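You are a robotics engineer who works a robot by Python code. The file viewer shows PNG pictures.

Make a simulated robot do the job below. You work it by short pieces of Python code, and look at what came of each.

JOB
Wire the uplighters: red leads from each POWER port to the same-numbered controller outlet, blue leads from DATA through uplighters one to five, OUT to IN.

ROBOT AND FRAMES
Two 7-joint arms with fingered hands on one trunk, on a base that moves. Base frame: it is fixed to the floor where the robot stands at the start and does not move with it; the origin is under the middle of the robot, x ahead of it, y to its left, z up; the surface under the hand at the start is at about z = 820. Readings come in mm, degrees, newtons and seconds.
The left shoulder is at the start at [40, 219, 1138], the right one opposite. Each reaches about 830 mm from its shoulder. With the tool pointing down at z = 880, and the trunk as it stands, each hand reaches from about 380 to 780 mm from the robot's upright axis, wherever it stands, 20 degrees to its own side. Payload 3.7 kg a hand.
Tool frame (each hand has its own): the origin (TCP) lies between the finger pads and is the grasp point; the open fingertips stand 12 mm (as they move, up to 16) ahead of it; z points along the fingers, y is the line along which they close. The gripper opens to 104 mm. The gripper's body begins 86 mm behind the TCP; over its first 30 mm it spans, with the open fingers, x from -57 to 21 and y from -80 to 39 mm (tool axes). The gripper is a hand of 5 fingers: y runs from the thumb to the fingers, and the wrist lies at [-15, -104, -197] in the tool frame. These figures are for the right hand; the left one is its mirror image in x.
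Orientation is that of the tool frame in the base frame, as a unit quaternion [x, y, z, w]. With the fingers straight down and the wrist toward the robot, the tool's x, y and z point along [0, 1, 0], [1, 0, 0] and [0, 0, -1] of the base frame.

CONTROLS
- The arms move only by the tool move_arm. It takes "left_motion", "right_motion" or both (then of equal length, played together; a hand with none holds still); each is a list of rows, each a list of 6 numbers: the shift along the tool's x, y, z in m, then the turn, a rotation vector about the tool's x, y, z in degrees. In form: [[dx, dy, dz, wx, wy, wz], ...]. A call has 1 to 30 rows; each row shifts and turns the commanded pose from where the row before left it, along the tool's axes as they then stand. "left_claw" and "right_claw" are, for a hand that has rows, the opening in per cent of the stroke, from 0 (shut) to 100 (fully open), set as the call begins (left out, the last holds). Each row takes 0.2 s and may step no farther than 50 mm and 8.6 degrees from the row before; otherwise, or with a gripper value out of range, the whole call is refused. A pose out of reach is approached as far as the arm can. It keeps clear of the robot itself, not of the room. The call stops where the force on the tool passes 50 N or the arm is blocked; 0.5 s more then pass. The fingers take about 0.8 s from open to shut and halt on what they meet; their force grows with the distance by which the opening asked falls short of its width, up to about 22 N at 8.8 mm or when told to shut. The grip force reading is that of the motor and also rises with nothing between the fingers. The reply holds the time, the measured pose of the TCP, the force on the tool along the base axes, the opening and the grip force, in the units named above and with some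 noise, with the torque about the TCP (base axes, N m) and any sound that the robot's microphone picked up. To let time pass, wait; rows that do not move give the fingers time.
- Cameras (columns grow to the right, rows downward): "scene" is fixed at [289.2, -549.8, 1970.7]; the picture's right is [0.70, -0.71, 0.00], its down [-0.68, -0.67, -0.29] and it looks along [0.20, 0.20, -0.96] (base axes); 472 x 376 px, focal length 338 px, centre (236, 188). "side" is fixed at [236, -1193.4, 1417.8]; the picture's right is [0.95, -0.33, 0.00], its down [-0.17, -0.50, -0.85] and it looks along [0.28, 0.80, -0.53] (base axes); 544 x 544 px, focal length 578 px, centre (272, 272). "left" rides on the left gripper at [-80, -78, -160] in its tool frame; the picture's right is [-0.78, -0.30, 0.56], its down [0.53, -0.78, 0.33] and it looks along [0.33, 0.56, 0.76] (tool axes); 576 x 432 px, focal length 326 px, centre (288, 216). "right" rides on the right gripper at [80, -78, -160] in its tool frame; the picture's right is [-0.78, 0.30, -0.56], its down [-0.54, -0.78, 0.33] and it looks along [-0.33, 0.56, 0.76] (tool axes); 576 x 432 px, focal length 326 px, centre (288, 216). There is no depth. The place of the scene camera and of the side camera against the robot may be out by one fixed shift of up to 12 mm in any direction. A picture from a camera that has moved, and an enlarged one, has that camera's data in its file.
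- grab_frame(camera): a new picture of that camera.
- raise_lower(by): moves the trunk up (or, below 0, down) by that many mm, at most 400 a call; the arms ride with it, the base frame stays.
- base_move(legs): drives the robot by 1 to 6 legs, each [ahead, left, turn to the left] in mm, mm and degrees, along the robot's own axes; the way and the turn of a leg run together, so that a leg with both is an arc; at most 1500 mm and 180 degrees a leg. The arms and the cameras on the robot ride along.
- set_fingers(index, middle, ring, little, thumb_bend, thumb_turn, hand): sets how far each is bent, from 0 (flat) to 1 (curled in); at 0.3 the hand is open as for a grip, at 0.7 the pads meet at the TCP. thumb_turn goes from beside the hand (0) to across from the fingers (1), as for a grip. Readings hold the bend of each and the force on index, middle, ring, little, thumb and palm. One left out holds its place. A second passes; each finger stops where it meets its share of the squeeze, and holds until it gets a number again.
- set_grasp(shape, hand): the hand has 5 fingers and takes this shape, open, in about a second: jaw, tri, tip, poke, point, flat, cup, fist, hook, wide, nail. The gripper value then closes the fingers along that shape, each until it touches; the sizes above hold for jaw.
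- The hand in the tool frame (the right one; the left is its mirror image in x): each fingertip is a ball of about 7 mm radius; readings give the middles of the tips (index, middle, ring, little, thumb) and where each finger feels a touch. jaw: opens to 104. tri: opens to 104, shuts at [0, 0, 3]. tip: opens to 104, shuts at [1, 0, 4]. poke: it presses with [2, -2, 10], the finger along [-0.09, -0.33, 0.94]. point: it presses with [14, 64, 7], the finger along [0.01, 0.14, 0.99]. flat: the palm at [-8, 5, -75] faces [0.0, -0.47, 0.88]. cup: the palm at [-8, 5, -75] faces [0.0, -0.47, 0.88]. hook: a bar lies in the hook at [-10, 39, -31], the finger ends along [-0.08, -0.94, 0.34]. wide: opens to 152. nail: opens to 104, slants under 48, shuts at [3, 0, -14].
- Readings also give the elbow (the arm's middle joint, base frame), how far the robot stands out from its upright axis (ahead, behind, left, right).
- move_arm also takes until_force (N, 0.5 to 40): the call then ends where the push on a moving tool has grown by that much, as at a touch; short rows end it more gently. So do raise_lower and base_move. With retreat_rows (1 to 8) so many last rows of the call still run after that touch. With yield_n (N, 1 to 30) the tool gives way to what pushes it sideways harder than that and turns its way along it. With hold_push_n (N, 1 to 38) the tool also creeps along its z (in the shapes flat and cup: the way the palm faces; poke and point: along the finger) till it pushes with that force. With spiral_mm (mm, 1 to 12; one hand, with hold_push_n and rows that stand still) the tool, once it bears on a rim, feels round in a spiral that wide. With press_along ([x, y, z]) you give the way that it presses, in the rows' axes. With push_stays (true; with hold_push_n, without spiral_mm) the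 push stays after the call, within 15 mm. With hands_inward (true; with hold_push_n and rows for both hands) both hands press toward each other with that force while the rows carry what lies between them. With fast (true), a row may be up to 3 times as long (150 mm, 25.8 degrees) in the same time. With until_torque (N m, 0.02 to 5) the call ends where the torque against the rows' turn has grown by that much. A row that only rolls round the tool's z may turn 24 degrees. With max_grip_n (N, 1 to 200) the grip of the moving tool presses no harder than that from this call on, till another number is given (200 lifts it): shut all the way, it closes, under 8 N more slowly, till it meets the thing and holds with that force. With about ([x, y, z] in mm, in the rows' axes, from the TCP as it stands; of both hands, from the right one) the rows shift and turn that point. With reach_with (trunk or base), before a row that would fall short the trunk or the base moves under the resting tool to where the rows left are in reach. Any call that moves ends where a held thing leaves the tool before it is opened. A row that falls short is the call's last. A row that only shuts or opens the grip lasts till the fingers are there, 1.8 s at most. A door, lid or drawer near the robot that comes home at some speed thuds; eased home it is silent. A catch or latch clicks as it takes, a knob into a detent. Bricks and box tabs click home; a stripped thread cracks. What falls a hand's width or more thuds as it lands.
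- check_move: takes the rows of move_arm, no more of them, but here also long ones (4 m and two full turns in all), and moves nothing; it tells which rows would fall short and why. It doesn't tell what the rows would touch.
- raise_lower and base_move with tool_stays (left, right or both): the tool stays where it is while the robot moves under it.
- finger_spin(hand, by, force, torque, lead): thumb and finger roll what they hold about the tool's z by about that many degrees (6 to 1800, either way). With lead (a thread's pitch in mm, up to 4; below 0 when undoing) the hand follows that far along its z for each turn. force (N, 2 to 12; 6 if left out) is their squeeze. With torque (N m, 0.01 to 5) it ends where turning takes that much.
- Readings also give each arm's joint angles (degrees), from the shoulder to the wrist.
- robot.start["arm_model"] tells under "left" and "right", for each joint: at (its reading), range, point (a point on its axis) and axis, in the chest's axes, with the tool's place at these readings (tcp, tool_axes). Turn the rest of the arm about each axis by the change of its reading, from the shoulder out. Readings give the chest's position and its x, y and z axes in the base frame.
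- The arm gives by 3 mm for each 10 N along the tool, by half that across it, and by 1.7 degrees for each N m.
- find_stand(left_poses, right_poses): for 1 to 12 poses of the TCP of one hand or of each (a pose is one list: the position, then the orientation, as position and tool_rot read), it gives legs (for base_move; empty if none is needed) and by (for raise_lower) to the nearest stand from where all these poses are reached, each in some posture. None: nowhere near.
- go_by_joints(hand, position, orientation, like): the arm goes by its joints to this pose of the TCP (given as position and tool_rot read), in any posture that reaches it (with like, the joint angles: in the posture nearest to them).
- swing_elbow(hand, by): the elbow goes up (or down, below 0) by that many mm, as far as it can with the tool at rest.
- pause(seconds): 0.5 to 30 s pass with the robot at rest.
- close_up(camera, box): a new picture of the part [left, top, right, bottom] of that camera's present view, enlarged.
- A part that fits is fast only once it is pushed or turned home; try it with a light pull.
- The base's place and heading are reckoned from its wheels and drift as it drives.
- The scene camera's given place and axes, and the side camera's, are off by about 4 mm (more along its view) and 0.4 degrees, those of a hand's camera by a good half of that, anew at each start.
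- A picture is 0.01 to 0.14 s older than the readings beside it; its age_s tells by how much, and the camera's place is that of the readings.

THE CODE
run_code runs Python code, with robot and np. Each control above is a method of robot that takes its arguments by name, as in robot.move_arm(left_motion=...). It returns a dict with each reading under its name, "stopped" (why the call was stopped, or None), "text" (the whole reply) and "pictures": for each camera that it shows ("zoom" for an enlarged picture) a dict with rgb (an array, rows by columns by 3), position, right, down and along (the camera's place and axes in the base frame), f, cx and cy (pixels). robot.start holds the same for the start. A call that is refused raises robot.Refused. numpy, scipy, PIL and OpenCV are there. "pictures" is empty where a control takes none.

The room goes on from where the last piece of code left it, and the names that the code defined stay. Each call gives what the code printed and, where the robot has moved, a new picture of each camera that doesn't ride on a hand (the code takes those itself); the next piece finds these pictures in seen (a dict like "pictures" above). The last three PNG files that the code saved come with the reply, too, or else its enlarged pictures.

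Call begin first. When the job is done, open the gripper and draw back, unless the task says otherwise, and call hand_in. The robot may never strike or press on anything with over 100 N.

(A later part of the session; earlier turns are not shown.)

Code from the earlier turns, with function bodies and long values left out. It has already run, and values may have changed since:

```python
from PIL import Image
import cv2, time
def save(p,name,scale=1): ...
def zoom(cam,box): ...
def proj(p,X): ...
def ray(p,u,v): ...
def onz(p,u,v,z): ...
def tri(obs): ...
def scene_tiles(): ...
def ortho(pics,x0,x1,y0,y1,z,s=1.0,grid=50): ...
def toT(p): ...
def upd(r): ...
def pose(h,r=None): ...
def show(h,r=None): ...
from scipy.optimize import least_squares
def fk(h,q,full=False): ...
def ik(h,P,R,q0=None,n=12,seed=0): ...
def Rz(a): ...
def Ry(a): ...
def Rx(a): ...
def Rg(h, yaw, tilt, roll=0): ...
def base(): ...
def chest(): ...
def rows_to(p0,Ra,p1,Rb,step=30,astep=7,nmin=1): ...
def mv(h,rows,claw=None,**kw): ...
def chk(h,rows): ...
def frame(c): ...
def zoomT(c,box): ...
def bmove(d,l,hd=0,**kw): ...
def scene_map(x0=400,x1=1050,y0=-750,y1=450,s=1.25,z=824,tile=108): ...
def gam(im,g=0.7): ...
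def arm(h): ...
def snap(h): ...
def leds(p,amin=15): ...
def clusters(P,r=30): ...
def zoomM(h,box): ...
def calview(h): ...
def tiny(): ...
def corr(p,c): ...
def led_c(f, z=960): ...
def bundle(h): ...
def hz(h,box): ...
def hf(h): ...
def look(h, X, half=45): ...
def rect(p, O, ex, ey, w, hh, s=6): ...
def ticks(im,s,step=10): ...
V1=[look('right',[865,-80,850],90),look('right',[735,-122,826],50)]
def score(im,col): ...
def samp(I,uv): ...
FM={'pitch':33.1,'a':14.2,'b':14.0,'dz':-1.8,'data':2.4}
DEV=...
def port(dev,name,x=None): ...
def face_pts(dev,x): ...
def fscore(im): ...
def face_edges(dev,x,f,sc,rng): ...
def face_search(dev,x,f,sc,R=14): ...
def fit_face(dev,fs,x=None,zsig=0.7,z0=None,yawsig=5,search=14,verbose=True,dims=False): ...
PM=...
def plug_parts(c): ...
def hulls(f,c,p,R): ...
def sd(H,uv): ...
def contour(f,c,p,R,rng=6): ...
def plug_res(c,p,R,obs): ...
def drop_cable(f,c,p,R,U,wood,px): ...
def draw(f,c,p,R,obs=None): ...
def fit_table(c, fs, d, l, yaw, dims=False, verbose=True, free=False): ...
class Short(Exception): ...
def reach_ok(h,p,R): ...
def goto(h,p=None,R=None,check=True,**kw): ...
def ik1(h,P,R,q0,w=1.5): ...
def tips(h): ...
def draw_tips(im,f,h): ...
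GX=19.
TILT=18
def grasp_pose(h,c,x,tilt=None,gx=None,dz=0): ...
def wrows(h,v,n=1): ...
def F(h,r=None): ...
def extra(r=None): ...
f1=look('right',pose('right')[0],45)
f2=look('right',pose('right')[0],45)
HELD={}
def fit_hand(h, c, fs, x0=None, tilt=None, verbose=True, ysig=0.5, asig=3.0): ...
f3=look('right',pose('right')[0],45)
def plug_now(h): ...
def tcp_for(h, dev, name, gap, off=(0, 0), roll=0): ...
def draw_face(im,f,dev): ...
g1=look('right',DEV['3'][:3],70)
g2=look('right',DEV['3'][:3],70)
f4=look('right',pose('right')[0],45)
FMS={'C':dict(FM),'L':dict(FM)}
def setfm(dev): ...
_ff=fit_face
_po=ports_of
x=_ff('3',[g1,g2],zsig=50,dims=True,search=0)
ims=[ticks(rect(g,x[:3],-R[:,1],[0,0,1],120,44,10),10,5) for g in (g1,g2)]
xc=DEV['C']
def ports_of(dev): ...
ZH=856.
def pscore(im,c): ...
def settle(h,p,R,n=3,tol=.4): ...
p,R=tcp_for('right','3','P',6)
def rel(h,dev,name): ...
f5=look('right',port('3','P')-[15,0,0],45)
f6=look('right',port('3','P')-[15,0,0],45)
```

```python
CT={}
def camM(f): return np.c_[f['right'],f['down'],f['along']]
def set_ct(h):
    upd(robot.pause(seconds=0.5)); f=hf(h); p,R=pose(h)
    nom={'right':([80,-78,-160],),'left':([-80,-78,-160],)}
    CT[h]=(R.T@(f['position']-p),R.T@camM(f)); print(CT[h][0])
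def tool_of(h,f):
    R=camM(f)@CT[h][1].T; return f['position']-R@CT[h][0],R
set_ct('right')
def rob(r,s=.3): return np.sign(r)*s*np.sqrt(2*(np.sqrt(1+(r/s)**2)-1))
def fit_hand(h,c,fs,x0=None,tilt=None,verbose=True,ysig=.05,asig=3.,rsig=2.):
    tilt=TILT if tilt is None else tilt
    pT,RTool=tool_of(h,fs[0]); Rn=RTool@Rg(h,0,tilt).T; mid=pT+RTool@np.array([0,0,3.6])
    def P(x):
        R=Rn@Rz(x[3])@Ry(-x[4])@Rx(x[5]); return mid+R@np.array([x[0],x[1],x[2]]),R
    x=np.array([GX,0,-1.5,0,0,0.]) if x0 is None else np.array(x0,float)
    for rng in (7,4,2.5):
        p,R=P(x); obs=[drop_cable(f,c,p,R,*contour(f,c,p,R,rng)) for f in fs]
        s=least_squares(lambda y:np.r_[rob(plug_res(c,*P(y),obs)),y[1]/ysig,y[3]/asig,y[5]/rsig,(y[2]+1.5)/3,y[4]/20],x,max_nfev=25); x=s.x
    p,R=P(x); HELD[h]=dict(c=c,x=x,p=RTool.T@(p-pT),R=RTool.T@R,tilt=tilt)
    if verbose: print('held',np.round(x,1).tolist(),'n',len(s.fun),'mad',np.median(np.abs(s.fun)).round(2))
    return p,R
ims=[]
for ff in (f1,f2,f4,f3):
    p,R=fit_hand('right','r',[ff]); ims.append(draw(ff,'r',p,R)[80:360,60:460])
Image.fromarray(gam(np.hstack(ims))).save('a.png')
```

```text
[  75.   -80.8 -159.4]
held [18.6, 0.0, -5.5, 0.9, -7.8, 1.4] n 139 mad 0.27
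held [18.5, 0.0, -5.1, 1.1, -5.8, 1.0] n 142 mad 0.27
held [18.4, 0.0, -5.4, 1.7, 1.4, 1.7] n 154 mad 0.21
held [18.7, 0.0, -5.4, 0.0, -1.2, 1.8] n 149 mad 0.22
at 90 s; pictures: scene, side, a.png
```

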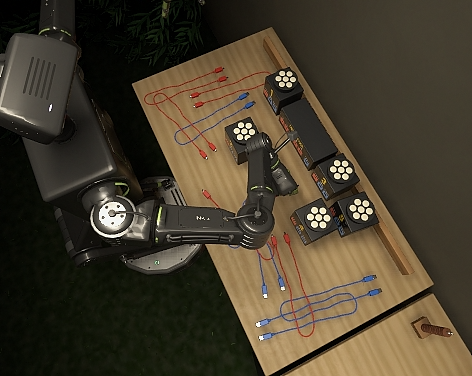

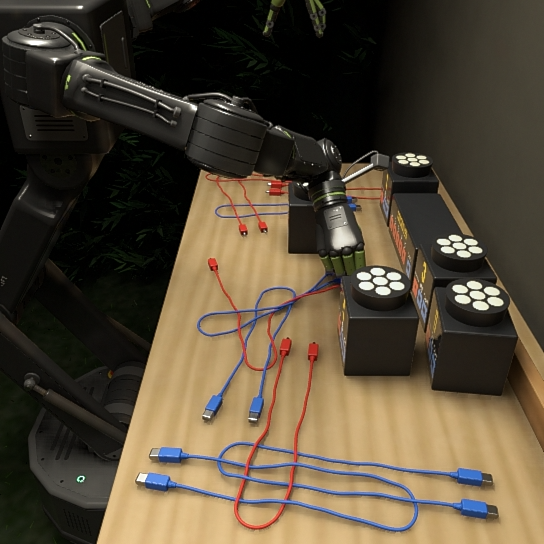

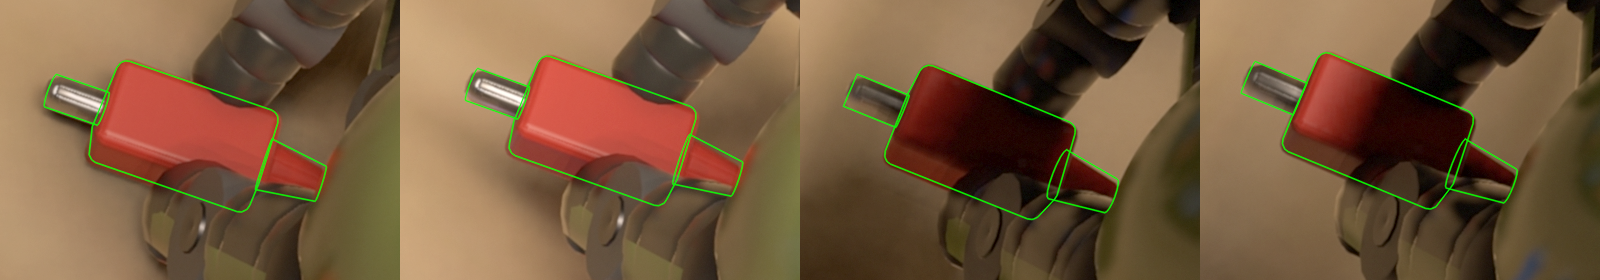

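```python
def fit_hand(h,c,fs,x0=None,tilt=None,verbose=True,y0=1.0,ysig=.05,asig=3.,rsig=2.,psig=20,p0=0):
    tilt=TILT if tilt is None else tilt; sg=1 if h=='right' else -1
    pT,RTool=tool_of(h,fs[0]); Rn=RTool@Rg(h,0,tilt).T; mid=pT+RTool@np.array([0,0,3.6])
    def P(x):
        R=Rn@Rz(x[3])@Ry(-x[4])@Rx(x[5]); return mid+R@np.array([x[0],x[1],x[2]]),R
    x=np.array([GX,0,-1.5,0,0,0.]) if x0 is None else np.array(x0,float)
    for rng in (7,4,2.5):
        p,R=P(x); obs=[drop_cable(f,c,p,R,*contour(f,c,p,R,rng)) for f in fs]
        s=least_squares(lambda y:np.r_[rob(plug_res(c,*P(y),obs)),(y[1]-y0*sg)/ysig,y[3]/asig,y[5]/rsig,(y[2]+1.5)/3,(y[4]-p0)/psig],x,max_nfev=25); x=s.x
    p,R=P(x); HELD[h]=dict(c=c,x=x,p=RTool.T@(p-pT),R=RTool.T@R,tilt=tilt)
    if verbose: print('held',np.round(x,1).tolist(),'n',len(s.fun),'mad',np.median(np.abs(s.fun)).round(2))
    return p,R
fit_hand('right','r',[f1],psig=.3); fit_hand('right','r',[f4],psig=2)
def settle(h,p,R,n=3,tol=.4):
    for i in range(n):
        goto(h,p,R,check=(i==0))
        if np.linalg.norm(pose(h)[0]-p)<tol: break
    return pose(h)[0]-p
p,R=tcp_for('right','3','P',6); print(settle('right',p,R)); 
def rel(h,dev,name):
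    p,R=plug_now(h); Rp=Rz(DEV[dev][3]); return Rp.T@(p+R[:,0]*PM[HELD[h]['c']]['nl']-port(dev,name))
print('tip rel',rel('right','3','P'))
f5=look('right',port('3','P')-[15,0,0],45)
r=mv('right',wrows('right',[14,0,0],14),until_force=3); show('right'); print('tip rel',rel('right','3','P'),extra())
f6=look('right',port('3','P')-[15,0,0],45); s5=look('scene',port('3','P')-[15,0,0],45)
Image.fromarray(gam(np.hstack([f5['rgb'],f6['rgb'],cv2.resize(s5['rgb'],(542,432))]))).save('a.png')
```

```text
held [18.0, 1.0, -3.7, 3.9, -0.0, 0.8] n 139 mad 0.17
held [18.6, 1.0, -3.5, 1.1, 0.1, 1.3] n 152 mad 0.2
[-1.  -1.3  0.8]
tip rel [-7.  -1.4  0.8]
right t 94.6 p [ 836.4 -214.1  863. ] F [-1.7 -0.7 -1.3] w 9.7 g 22.2 ff [20.8, 0.0, 0.0, 0.0, 20.5, 0.0] stop stopped in row 11 (right hand): the force on the tool changed by as much as was asked; the commanded pose now lies on the row's line, as far along as the tool got
tip rel [ 2.3 -0.4 -0. ] ["stopped in row 11 (right hand): the force on the tool changed by as much as was asked; the commanded pose now lies on the row's line, as far along as the tool got"]
at 95 s; pictures: scene, side, a.png
```

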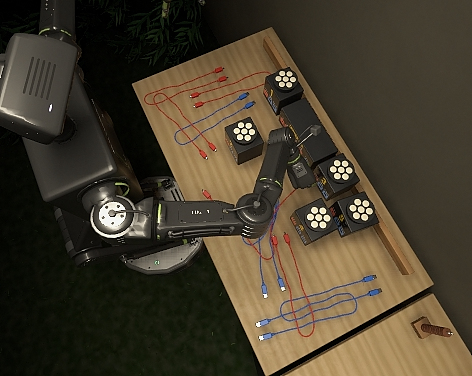

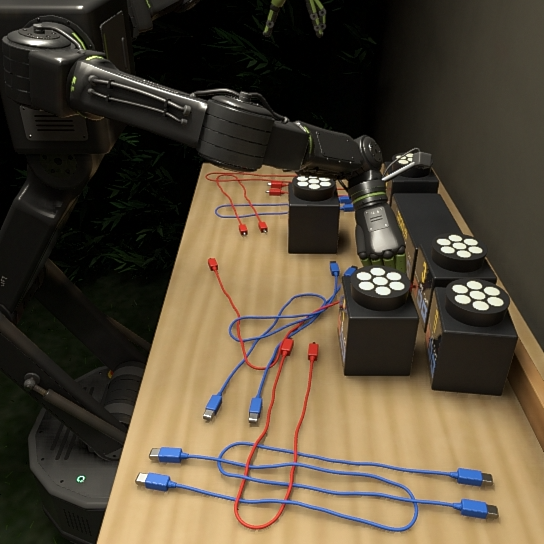

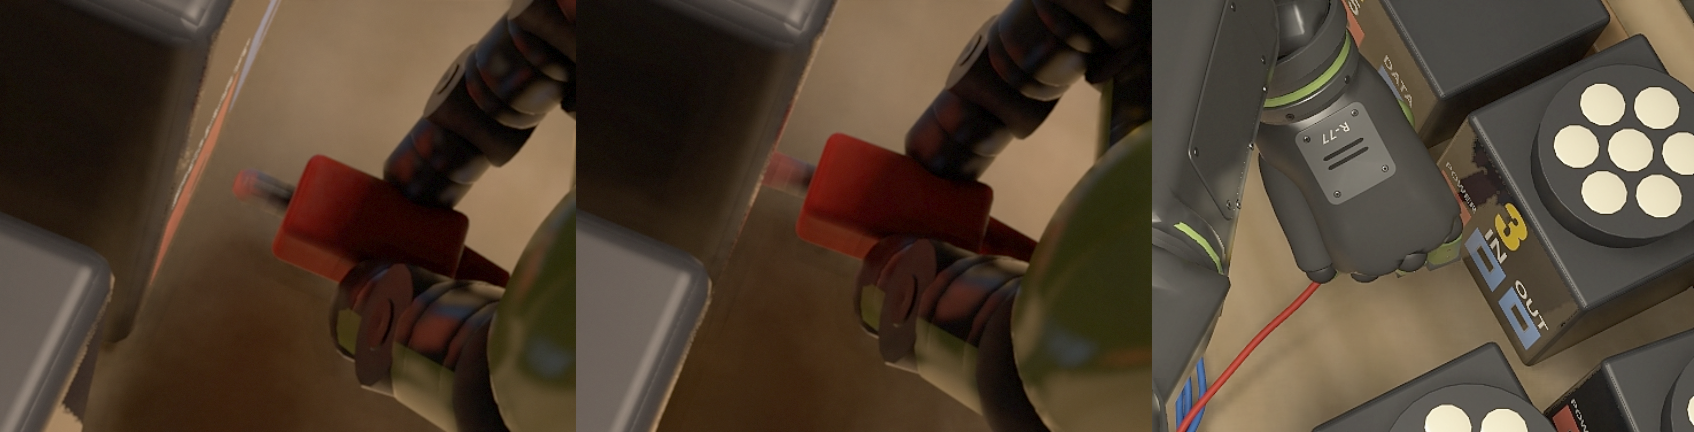

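```python
def axis_t(h,dev): return list(map(float,pose(h)[1].T@Rz(DEV[dev][3])[:,0]))
r=mv('right',[[0]*6]*5,hold_push_n=10,spiral_mm=4,press_along=axis_t('right','3')); show('right'); print('tip rel',rel('right','3','P'),extra())
f6=look('right',port('3','P')-[15,0,0],45); s5=look('side',port('3','P')-[15,0,0],45)
Image.fromarray(gam(np.hstack([f6['rgb'],s5['rgb'][56:488]]))).save('a.png')
```

```text
right t 111.6 p [ 839.4 -214.2  866.3] F [-9.  -0.2 -0.6] w 9.3 g 22.0 ff [21.5, 0.1, 0.1, 0.0, 20.7, 0.0] stop None
tip rel [ 5.1 -0.7  2.4] ['the right tool went since the first touch: [2.8, 0.4, 2.3]']
at 112 s; pictures: scene, side, a.png
```

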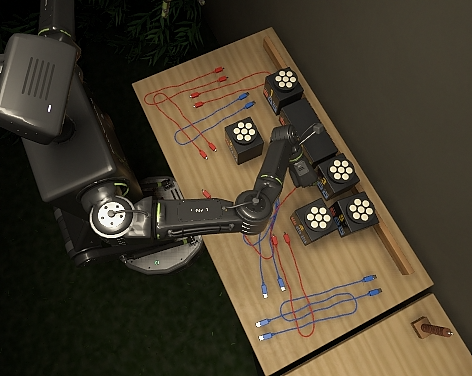

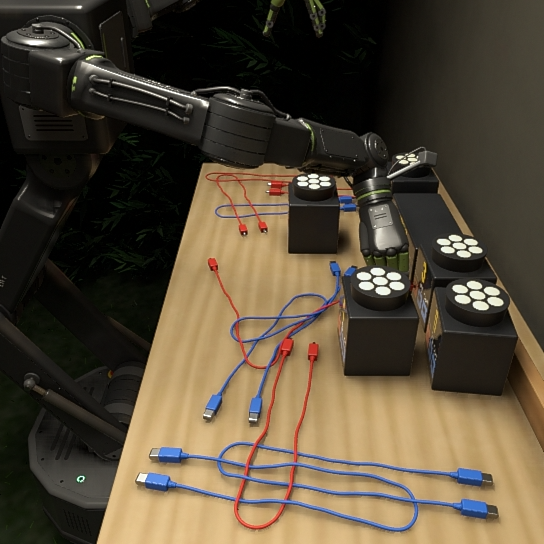

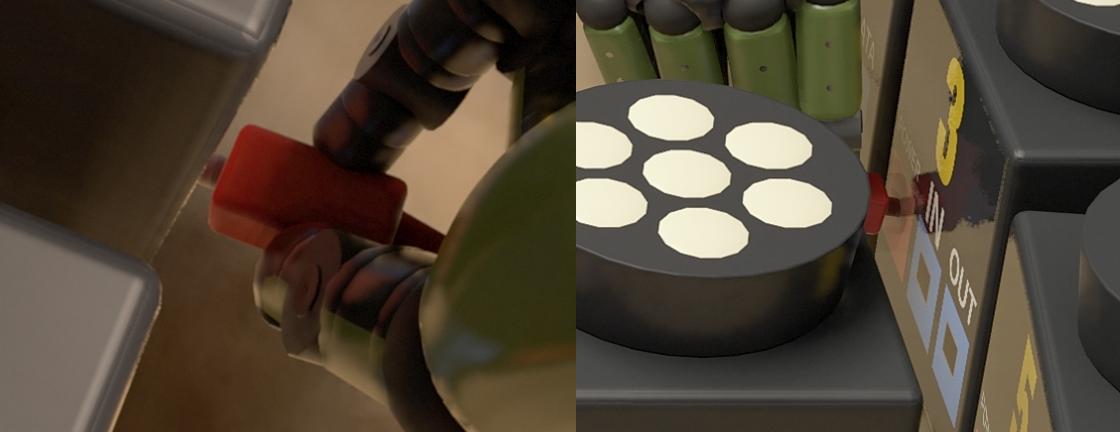

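```python
def sidecrop(X,half=25,cam='side',size=500):
    f=look(cam,X,10); u,v=proj(f,X); k=half*f['f']/((np.array(X)-f['position'])@f['along']); s=size/(2*k)
    M=np.array([[s,0,-(u-k)*s],[0,s,-(v-k)*s]]); g=dict(f); g['rgb']=cv2.warpAffine(f['rgb'],M+np.array([[0,0,(s-1)/2],[0,0,(s-1)/2]]),(size,size),flags=cv2.INTER_CUBIC)
    g['f']=f['f']*s; g['cx']=(f['cx']-(u-k))*s; g['cy']=(f['cy']-(v-k))*s; return g
sa=sidecrop(port('3','P'))
r=mv('right',wrows('right',[-9,0,0],5)); show('right'); print('tip rel',rel('right','3','P'))
sb=sidecrop(port('3','P')); f7=look('right',pose('right')[0],45); old=dict(HELD['right']); p,R=fit_hand('right','r',[f7])
Image.fromarray(gam(np.hstack([sa['rgb'],sb['rgb'],cv2.resize(draw(f7,'r',p,R),(666,500))]))).save('a.png')
```

```text
right t 112.9 p [ 837.2 -213.2  864.7] F [ 6.7 -0.3 -2.6] w 9.4 g 21.8 ff [20.1, 0.1, 0.0, 0.1, 20.6, 0.0] stop None
tip rel [2.9 0.5 1. ]
held [19.9, 1.0, -7.8, -5.0, -1.2, 4.3] n 216 mad 0.34
at 113 s; pictures: scene, side, a.png
```

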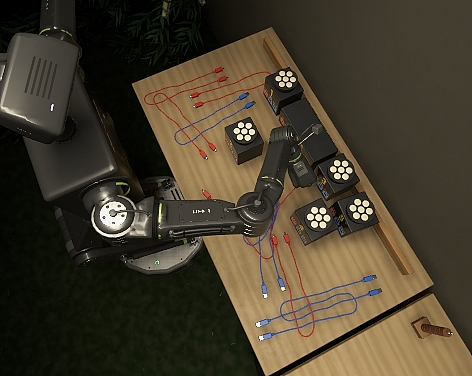

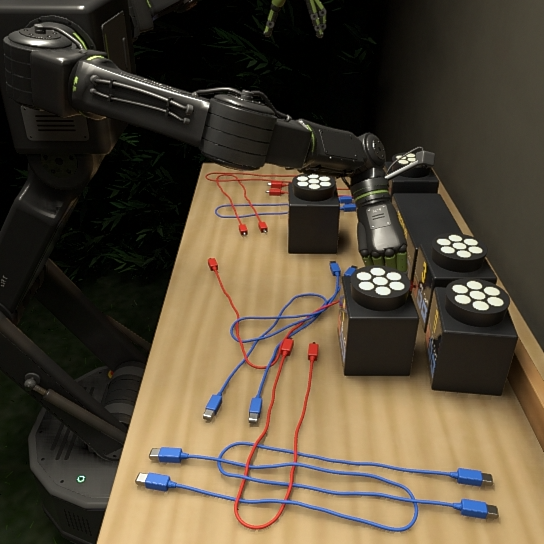

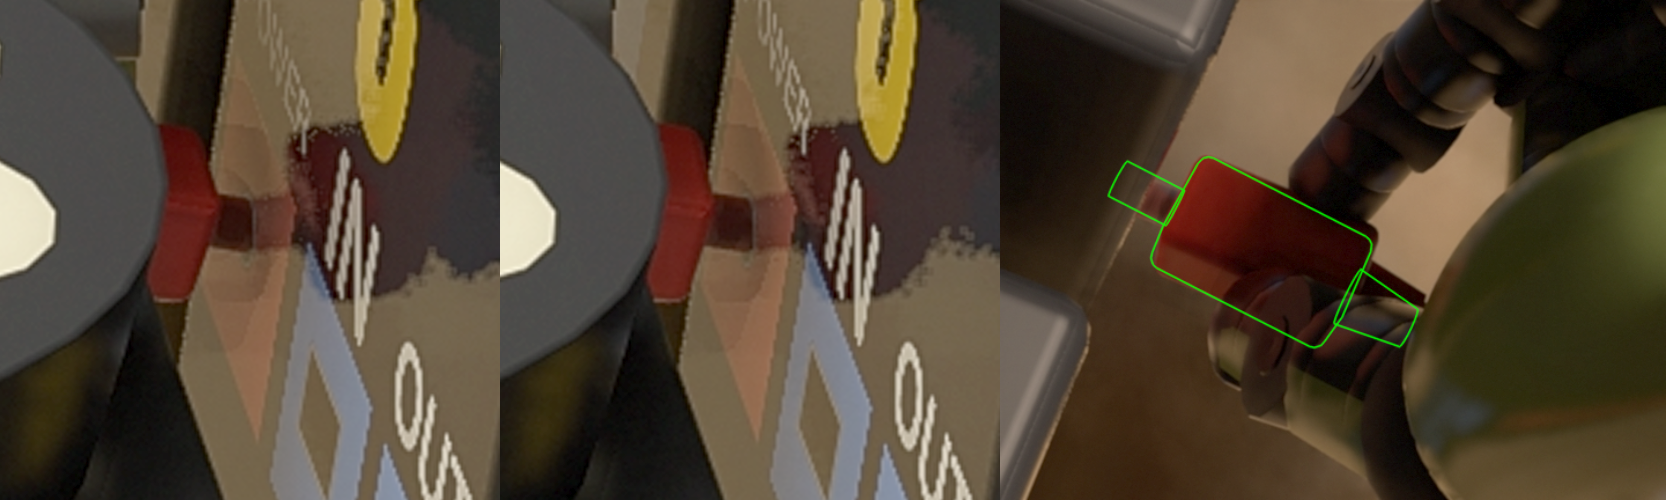

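```python
HELD['right']=old
for i in range(8):
    r=mv('right',wrows('right',[2,0,0],2)+[[0]*6]*2); print(i,'rel',rel('right','3','P'),'F',F('right'),r['right_gripper_width'],extra())
    if F('right')[0]<-19 or r['stopped']: break
sb=sidecrop(port('3','P')); f7=look('right',pose('right')[0],45)
Image.fromarray(gam(np.hstack([sb['rgb'],cv2.resize(f7['rgb'],(666,500))]))).save('a.png')
```

```text
0 rel [3.4 0.4 1.2] F [ 3.8 -0.5 -3.5] 9.5 []
1 rel [4.  1.4 0.4] F [ 0.9 -0.5 -2.2] 9.5 []
2 rel [4.3 1.1 2.1] F [-2.  -1.3 -1.6] 9.4 []
3 rel [4.8 0.8 2.1] F [-5.3 -1.1  0.2] 9.4 []
4 rel [ 5.6 -1.4  1.1] F [-8.9 -2.5  0.8] 9.2 []
5 rel [ 7.5 -1.   1.9] F [-12.5  -2.5   1.1] 9.5 []
6 rel [ 7.8 -0.8  2.2] F [-14.7  -2.8   1.8] 9.5 []
7 rel [12.5 -3.3  2. ] F [-15.6  -1.5   2.7] 9.5 []
at 121 s; pictures: scene, side, a.png
```

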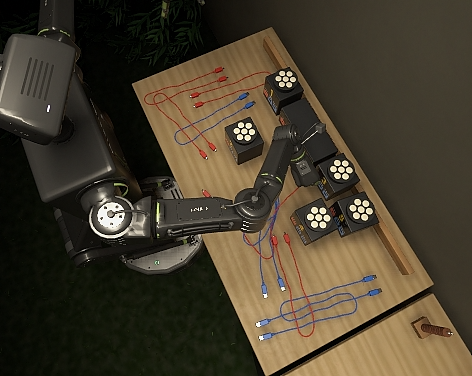

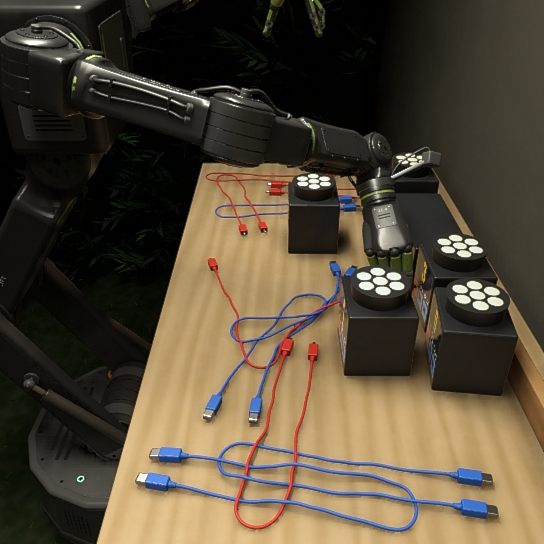

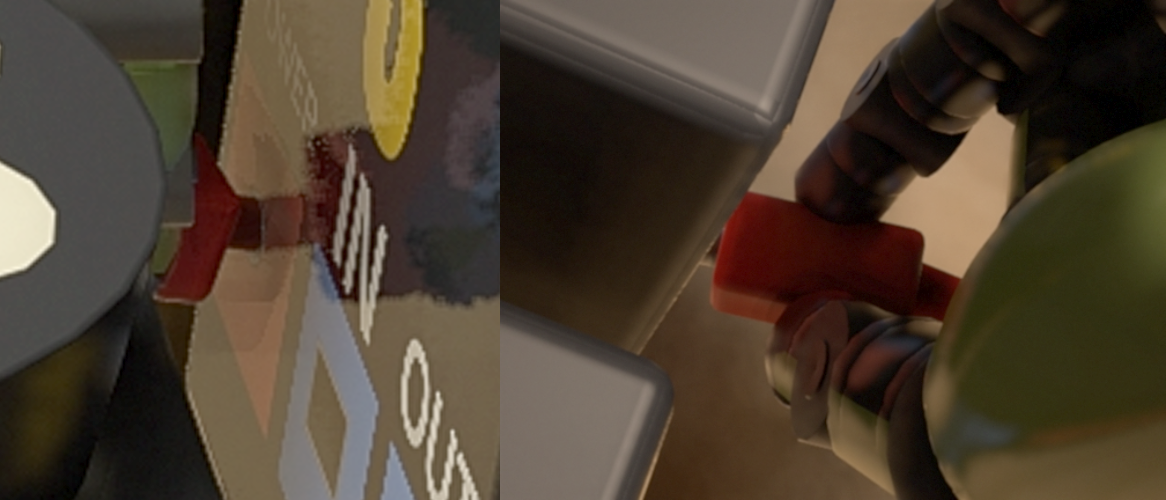

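```python
def unload(h,n=4,tol=1.2,k=0.45):
    for i in range(n):
        r=mv(h,[[0]*6]*2); f=F(h)
        if np.linalg.norm(f)<tol: break
        r=mv(h,wrows(h,np.clip(f*k,-6,6),2))
    return F(h)
print(unload('right'),rel('right','3','P')); sa=sidecrop(port('3','P'))
r=mv('right',[[0]*6]*3,claw=24); show('right'); print(extra())
sb=sidecrop(port('3','P'))
r=mv('right',wrows('right',[-10,0,25],4)); 
goto('right',[770,-215,900],Rg('right',20,TILT)); sc_=sidecrop(port('3','P'))
g=look('right',port('3','P')-[15,0,0],45); sd_=sidecrop(port('3','P')-[15,0,0],35,'scene')
Image.fromarray(gam(np.vstack([np.hstack([sa['rgb'],sb['rgb'],sc_['rgb']]),np.hstack([cv2.resize(g['rgb'],(666,500)),sd_['rgb'],np.zeros((500,334,3),np.uint8)])]))).save('a.png')
```

```text
[-0.9  0.4  0.3] [ 8.9 -0.1  2.2]
right t 126.5 p [ 843.3 -213.8  865.8] F [ 0.7 -0.1 -0.1] w 25.3 g 0.1 ff [0.0, 0.0, 0.1, 0.0, 0.0, 0.0] stop None
[]
at 129 s; pictures: scene, side, a.png
```

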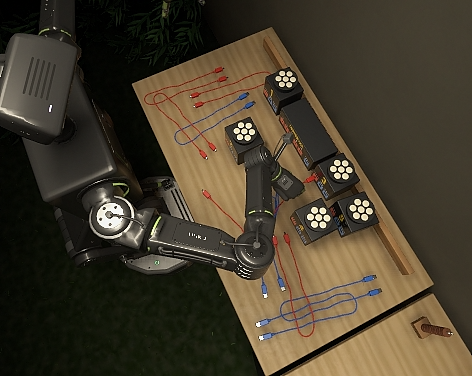

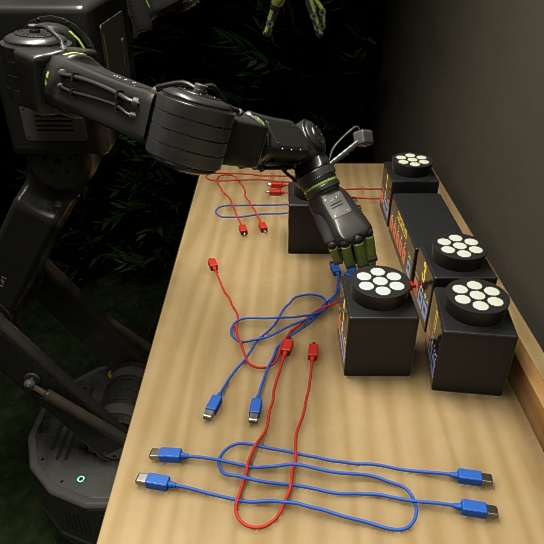

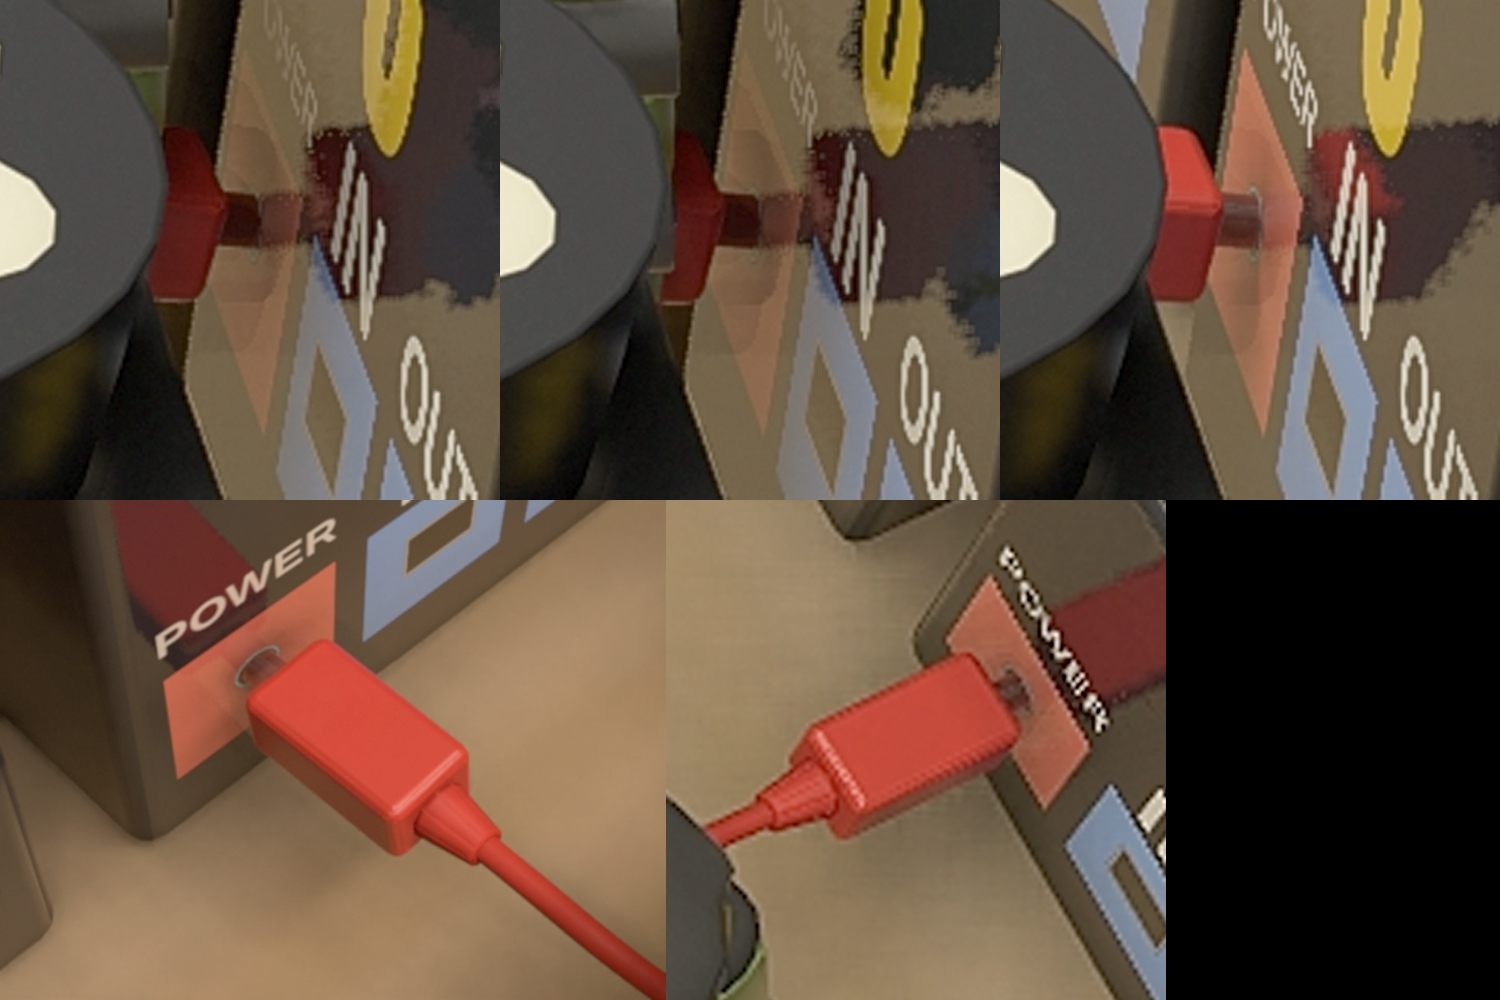

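```python
def fit_in(h,c,f,dev,name,verbose=True):
    # plug that sits in a port: gap between body and face
    Rp=Rz(DEV[dev][3])
    def P(x): return port(dev,name)+Rp@np.array([-x[0],x[1],x[2]]),Rp@Rz(x[3])@Ry(-x[4])@Rx(x[5])
    x=np.array([3.,0,0,0,0,0])
    for rng in (4,2.5,1.5):
        p,R=P(x); obs=[drop_cable(f,c,p,R,*contour(f,c,p,R,rng))]
        fr=proj(f,p-R[:,0]*12); bk=proj(f,p-R[:,0]*30); f_,U,wood,px=obs[0]; k=(U-fr)@(bk-fr)>0; obs=[(f_,U[k],wood[k],px)]
        s=least_squares(lambda y:np.r_[rob(plug_res(c,*P(y),obs)),y[1]/.3,y[2]/.1,y[3]/2,y[4]/2,y[5]/3],x,max_nfev=25); x=s.x
    if verbose: print('in port',dev,name,'gap,l,z,yaw,pitch,roll',np.round(x,1).tolist(),'n',len(s.fun),'mad',np.median(np.abs(s.fun)).round(2))
    return x,P(x)
g0=look('right',DEV['3'][:3],70); DEV['3']=fit_face('3',[g0],zsig=1,z0=ZH,search=4)
x,(p,R)=fit_in('right','r',g,'3','P'); im0=draw(g,'r',p,R)
Rh=Rg('right',DEV['3'][3],TILT)
def mid_pose(h,X,R): return np.array(X)-R@np.array([0,0,3.6]),R
X=p-R[:,0]*37+[0,-1,0.5]
goto('right',mid_pose('right',X+[-5,0,35],Rh)[0],Rh); print(settle('right',*mid_pose('right',X,Rh)))
r=mv('right',[[0]*6]*2,claw=5); show('right'); print(r['right_fingertips'])
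f7=look('right',pose('right')[0],45); sb=sidecrop(port('3','P'))
Image.fromarray(gam(np.hstack([im0,f7['rgb'],sb['rgb'][34:466]]))).save('a.png')
```

```text
face 3 [863.81, -248.24, 856.53, -0.54] n 82 mad 0.07
in port 3 P gap,l,z,yaw,pitch,roll [5.4, -0.3, 0.0, 3.8, -1.8, 1.2] n 69 mad 0.12
[-0.4  1.8 -0. ]
right t 133.6 p [ 819.4 -218.   860.6] F [-1.4 -0.3  0.3] w 6.7 g 5.7 ff [4.2, 0.0, 0.0, 0.0, 3.9, 0.1] stop None
[[2.3, 6.2, 3.1], [-7.8, -3.9, -52.7], [-24.6, -6.1, -61.2], [-36.2, -7.3, -66.2], [0.3, -9.3, 1.3]]
at 134 s; pictures: scene, side, a.png
```

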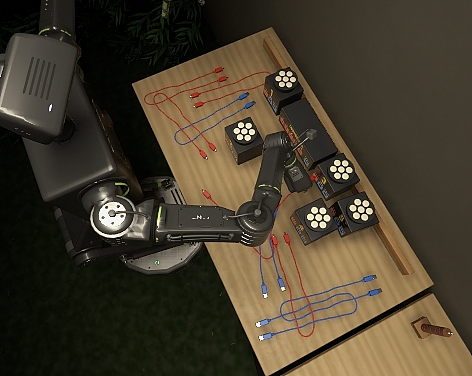

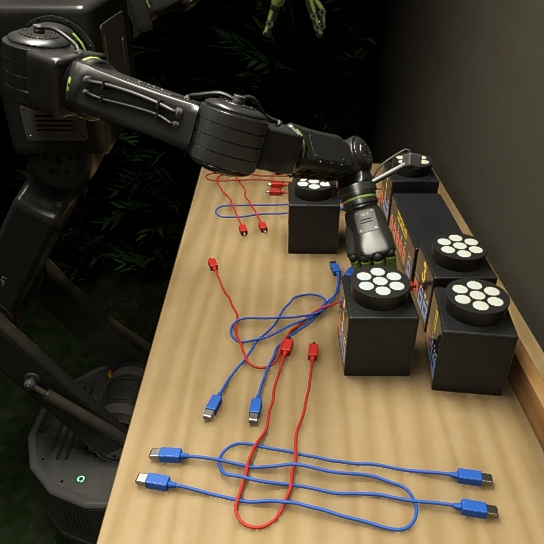

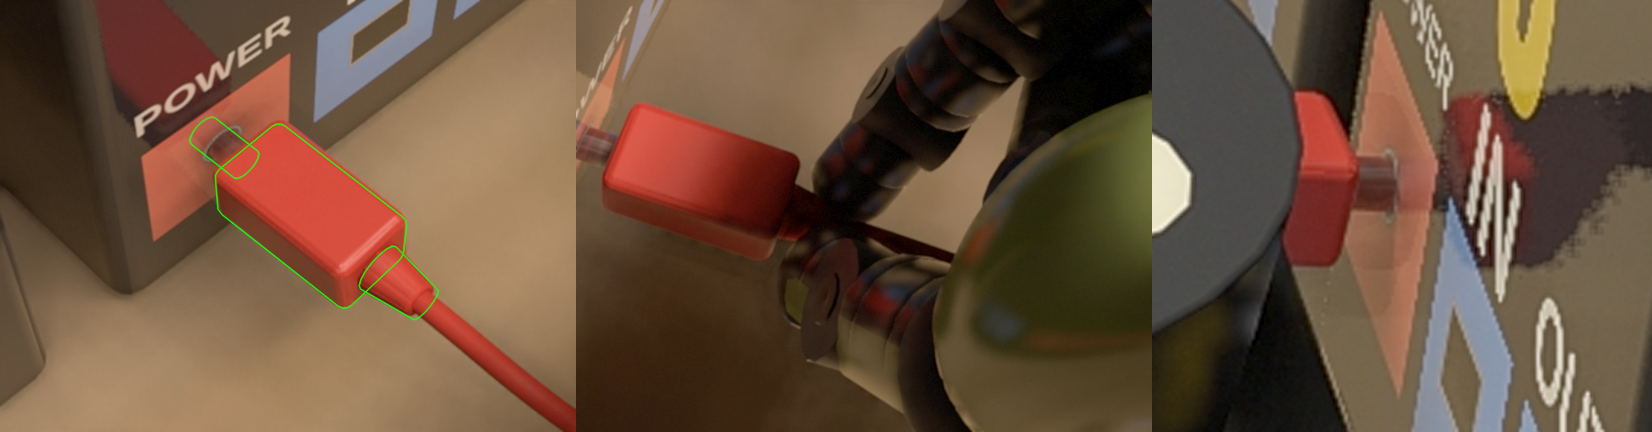

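```python
Xp=port('3','P'); ims=[sidecrop(Xp,size=300)['rgb']]
for i in range(12):
    r=mv('right',wrows('right',[2,0,0],2)+[[0]*6]*2); print(i,pose('right')[0],'F',F('right'),r['right_gripper_width'],extra())
    if i%2==1 or F('right')[0]<-22: ims.append(sidecrop(Xp,size=300)['rgb'])
    if F('right')[0]<-22 or r['stopped'] or np.abs(F('right')[1:]).max()>7: break
f7=look('right',pose('right')[0],45)
Image.fromarray(gam(np.hstack(ims))).save('a.png'); save(f7,'b.png')
```

```text
0 [ 821.7 -217.6  861.9] F [-2.  -0.   0.4] 6.0 []
1 [ 824.2 -216.5  862.2] F [-3.  -0.2  0.2] 2.6 []
2 [ 824.7 -216.4  862.3] F [-4.  -0.4  0.2] 2.6 []
3 [ 825.3 -218.4  860.8] F [-7.  -1.   0.7] 1.7 []
4 [ 829.7 -216.2  863.1] F [-6.6 -0.3  0.7] 1.2 []
5 [ 829.7 -216.1  861.7] F [-6.1  1.   0.6] 1.6 []
6 [ 831.5 -216.3  861.3] F [-7.6  0.8  0.3] 1.7 []
7 [ 833.9 -217.6  860.5] F [-8.6  1.2  0.9] 1.7 []
8 [ 834.5 -217.3  861.9] F [-9.3  1.   0.8] 1.8 []
9 [ 841.6 -218.2  860.5] F [-0.7  0.  -0.2] 2.2 []
10 [ 842.  -216.1  860.5] F [-2.2  0.6 -0.3] 2.0 []
11 [ 844.9 -218.7  862.4] F [-2.9  1.1 -0.5] 1.9 []
at 146 s; pictures: scene, side, b.png
```

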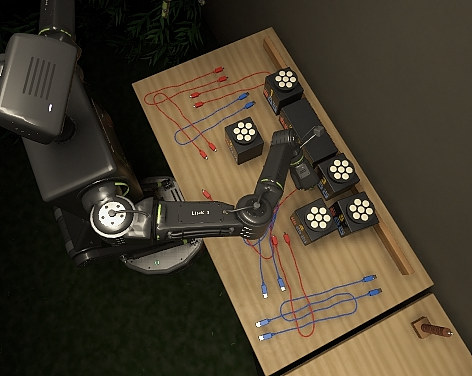

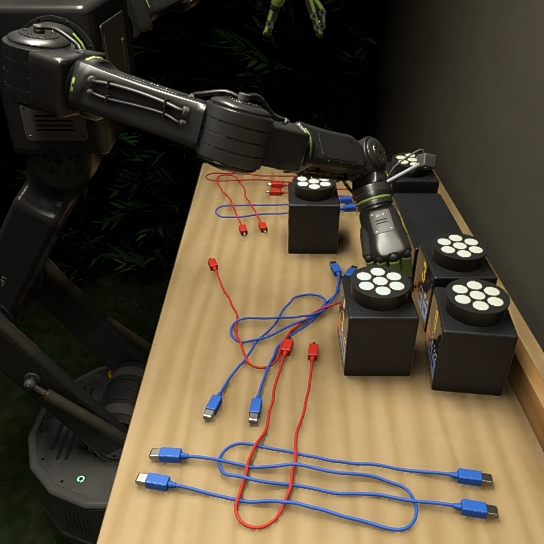

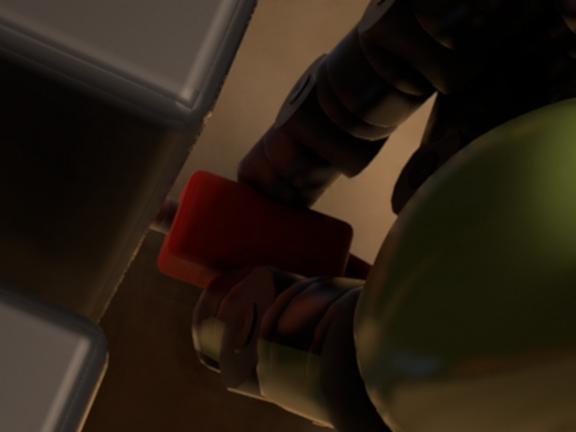

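```python
r=mv('right',wrows('right',[-3,0,-0.5],2)+[[0]*6]*2,claw=20)
r=mv('right',[[0]*6]*2,claw=0); print(unload('right')); show('right')
ims=[sidecrop(Xp,size=300)['rgb']]
for i in range(9):
    r=mv('right',wrows('right',[2,0,0],2)+[[0]*6]*2); print(i,pose('right')[0],'F',F('right'),r['right_gripper_width'],extra())
    if i%2==1 or F('right')[0]<-22: ims.append(sidecrop(Xp,size=300)['rgb'])
    if F('right')[0]<-22 or r['stopped'] or np.abs(F('right')[1:]).max()>7: break
f7=look('right',pose('right')[0],45)
Image.fromarray(gam(np.hstack(ims+[cv2.resize(f7['rgb'],(400,300))]))).save('a.png')
```

```text
[-0.   0.9  0.3]
right t 150.3 p [ 842.5 -216.4  860.5] F [0.4 1.4 0. ] w 8.2 g 21.8 ff [21.0, 0.1, 0.0, 0.0, 21.6, 0.0] stop None
0 [ 843.1 -217.7  862. ] F [-3.7  0.2 -0.1] 8.2 []
1 [ 843.6 -217.8  862. ] F [-7.   0.9  0.8] 8.2 []
2 [ 843.3 -217.2  862. ] F [-10.6   0.4   0.9] 8.2 []
3 [ 843.8 -217.1  862.1] F [-13.4  -0.1   2. ] 8.2 []
4 [ 845.6 -217.5  863.1] F [-17.4   0.7   2.9] 8.2 []
5 [ 848.5 -217.8  863.1] F [-14.6   0.3   3. ] 8.2 []
6 [ 849.1 -217.5  863.2] F [-16.1   0.7   2.1] 8.2 []
7 [ 851.7 -217.1  862.7] F [-17.1   1.2   3.4] 7.9 []
8 [ 853.1 -216.2  862.7] F [-17.8   2.    3.3] 7.9 []
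at 159 s; pictures: scene, side, a.png
```

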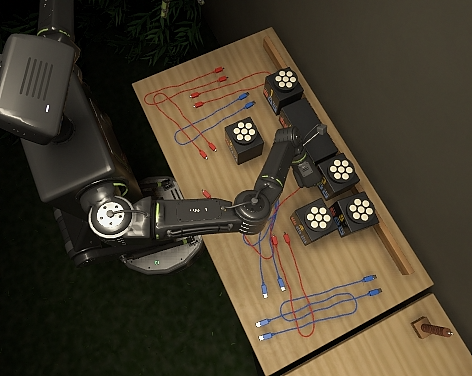

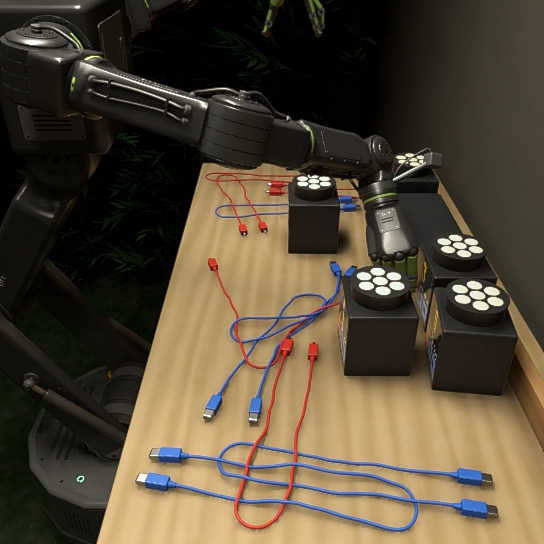

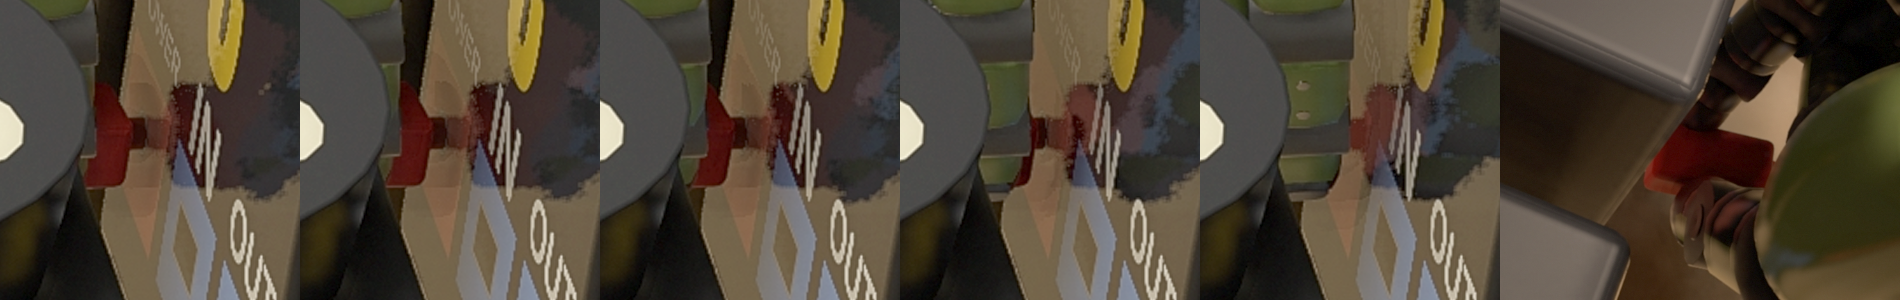

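```python
print(unload('right')); r=mv('right',[[0]*6]*3,claw=24)
r=mv('right',wrows('right',[-15,0,30],4)); goto('right',[770,-215,900],Rg('right',20,TILT))
g0=look('right',DEV['3'][:3],70); DEV['3']=fit_face('3',[g0],zsig=1,z0=ZH,search=4); g=look('right',port('3','P')-[15,0,0],45); x,(p,R)=fit_in('right','r',g,'3','P')
goto('right',[700,-215,1000],Rg('right',40,TILT)); bmove(0,50,0)
Image.fromarray(scene_map()).save('a.png')
```

```text
[-0.8  0.1  1.3]
goto short right [ 1.2 -0.2 -2.8] 0.4 []
face 3 [865.28, -248.85, 856.66, -0.55] n 82 mad 0.07
in port 3 P gap,l,z,yaw,pitch,roll [4.4, -0.3, 0.0, 3.6, -1.5, 0.6] n 69 mad 0.11
base [-4.  48.9 -0.2] None
at 172 s; pictures: scene, side, a.png
```

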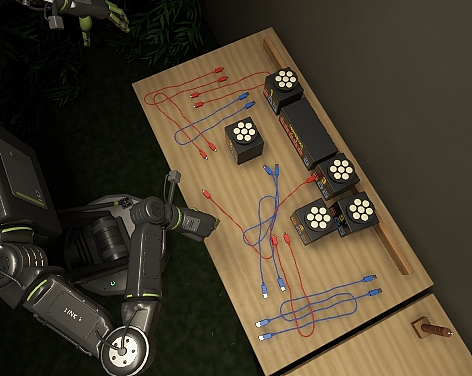

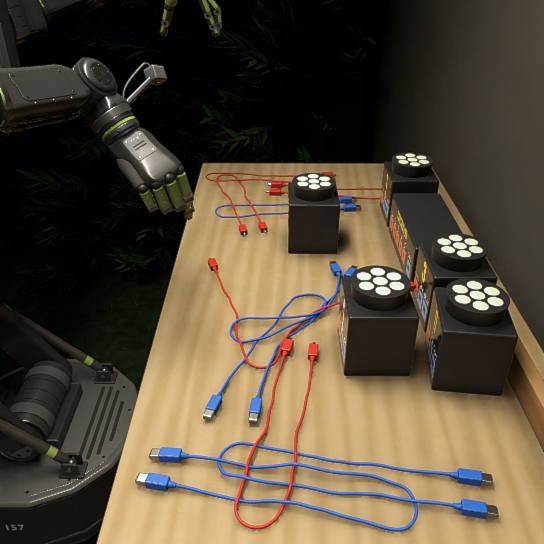

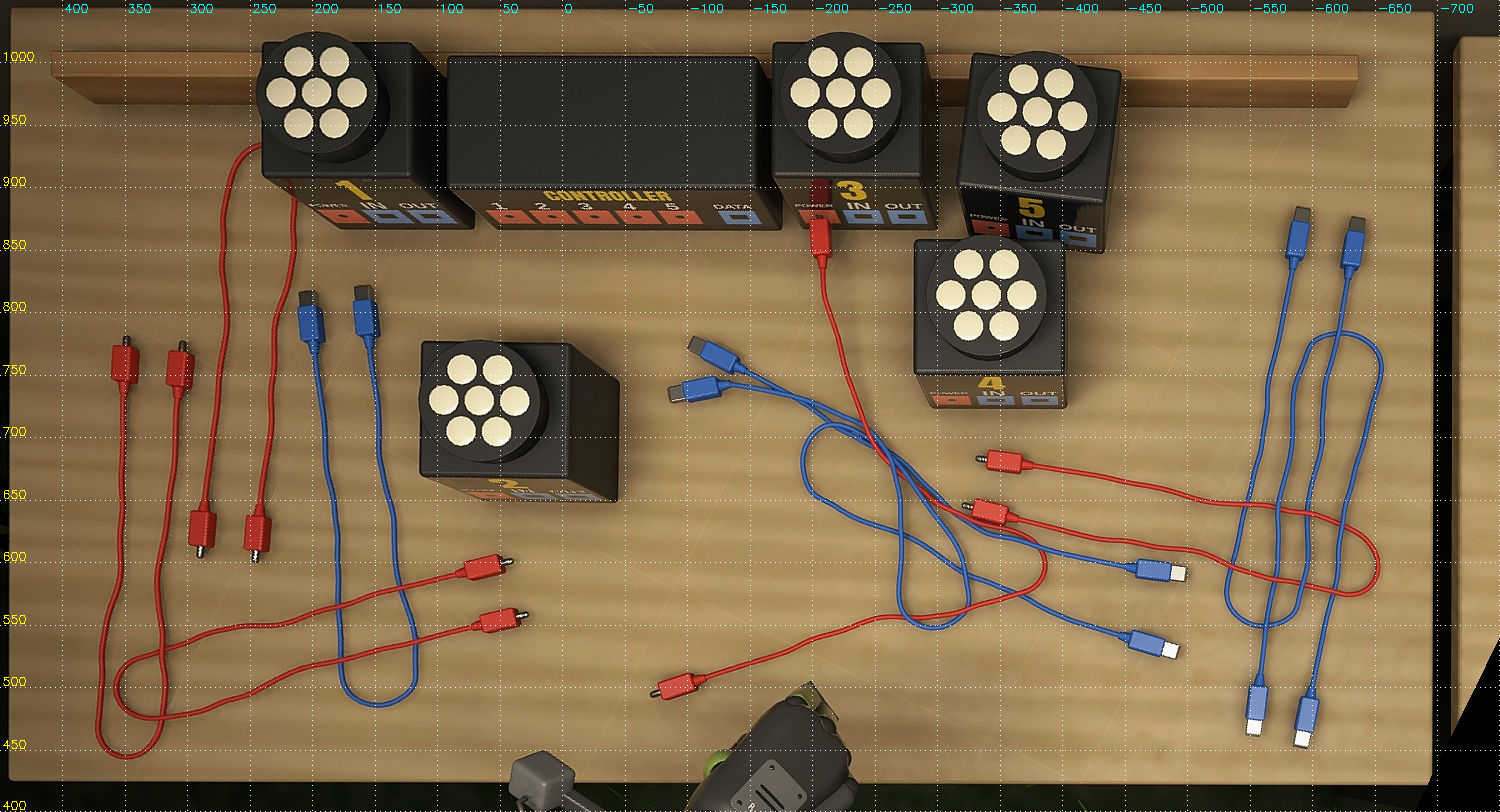

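```python
arm('left'); show('left')
a=frame('left'); b=zoomT('scene',[0,0,240,190]); c=zoomT('side',[0,0,300,300])
Image.fromarray(gam(np.hstack([a['rgb'],cv2.resize(b['rgb'],(542,432)),cv2.resize(c['rgb'],(432,432))]),0.45)).save('a.png')
def margin(h,poses,b,cz=1207.):
    out=[]; sg=1 if h=='right' else -1
    for p,R in poses:
        Rb=Rz(b[2]); P=Rb.T@(np.array(p)-[b[0]+2,b[1],cz]); Rr=Rb.T@R
        ax=Rr[:,0]*sg; yw=np.degrees(np.arctan2(ax[1],ax[0]))*sg
        if yw<-150: yw+=360
        qq=np.array([88,36,-110,108,-135,85,np.clip(-20-yw*0.85,-165,160)])
        m,q=ik1(h,P,Rr,qq); out.append(m)
    return out
def plan(h,poses,ds=(0,80,160,240),ls=None,hs=(0,),top=4,cz=1207.):
    b0=base(); out=[]; ls=np.arange(-400,161,80) if ls is None else ls
    for d in ds:
        for l in ls:
            for hd in hs:
                sg=1 if h=='right' else -1; rl=[Rz(-hd)@(np.array(p)-[d,l,0]) for p,R in poses]
                if any(not(300<r[0]<720 and -120<-sg*r[1]<620) for r in rl): continue
                m=margin(h,poses,(d,l,hd),cz); out.append((round(min(m)),d,int(l),hd))
    out.sort(key=lambda o:-(min(o[0],28)-np.hypot(o[1]-b0[0],o[2]-b0[1])/100-abs(o[3])/10)); return out[:top]
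t0=time.time()
print(plan('right',[([835,-43,860],Rg('right',0,10)),([780,-120,900],Rg('right',30,10))],ds=(200,240),ls=(0,60,120),hs=(0,15,25),top=8),time.time()-t0)
```

```text
left q [  99.5   72.3  -67.   120.   -98.7   91.1 -134.1] elbow [ 147.6  565.4 1232.4] chest [  -0.5   48.  1208.4]
left t 172.3 p [ 427.9  351.9 1170.8] F [0.8 0.2 0.2] w 103.6 g 0.1 ff [0.0, 0.1, 0.0, 0.0, 0.1, 0.0] stop None
[(25, 200, 120, 0), (24, 240, 120, 0), (24, 200, 120, 15), (22, 240, 60, 0), (23, 200, 60, 15), (23, 200, 120, 25), (22, 240, 120, 15), (22, 200, 60, 25)] 2.127187728881836
at 172 s; pictures: a.png
```

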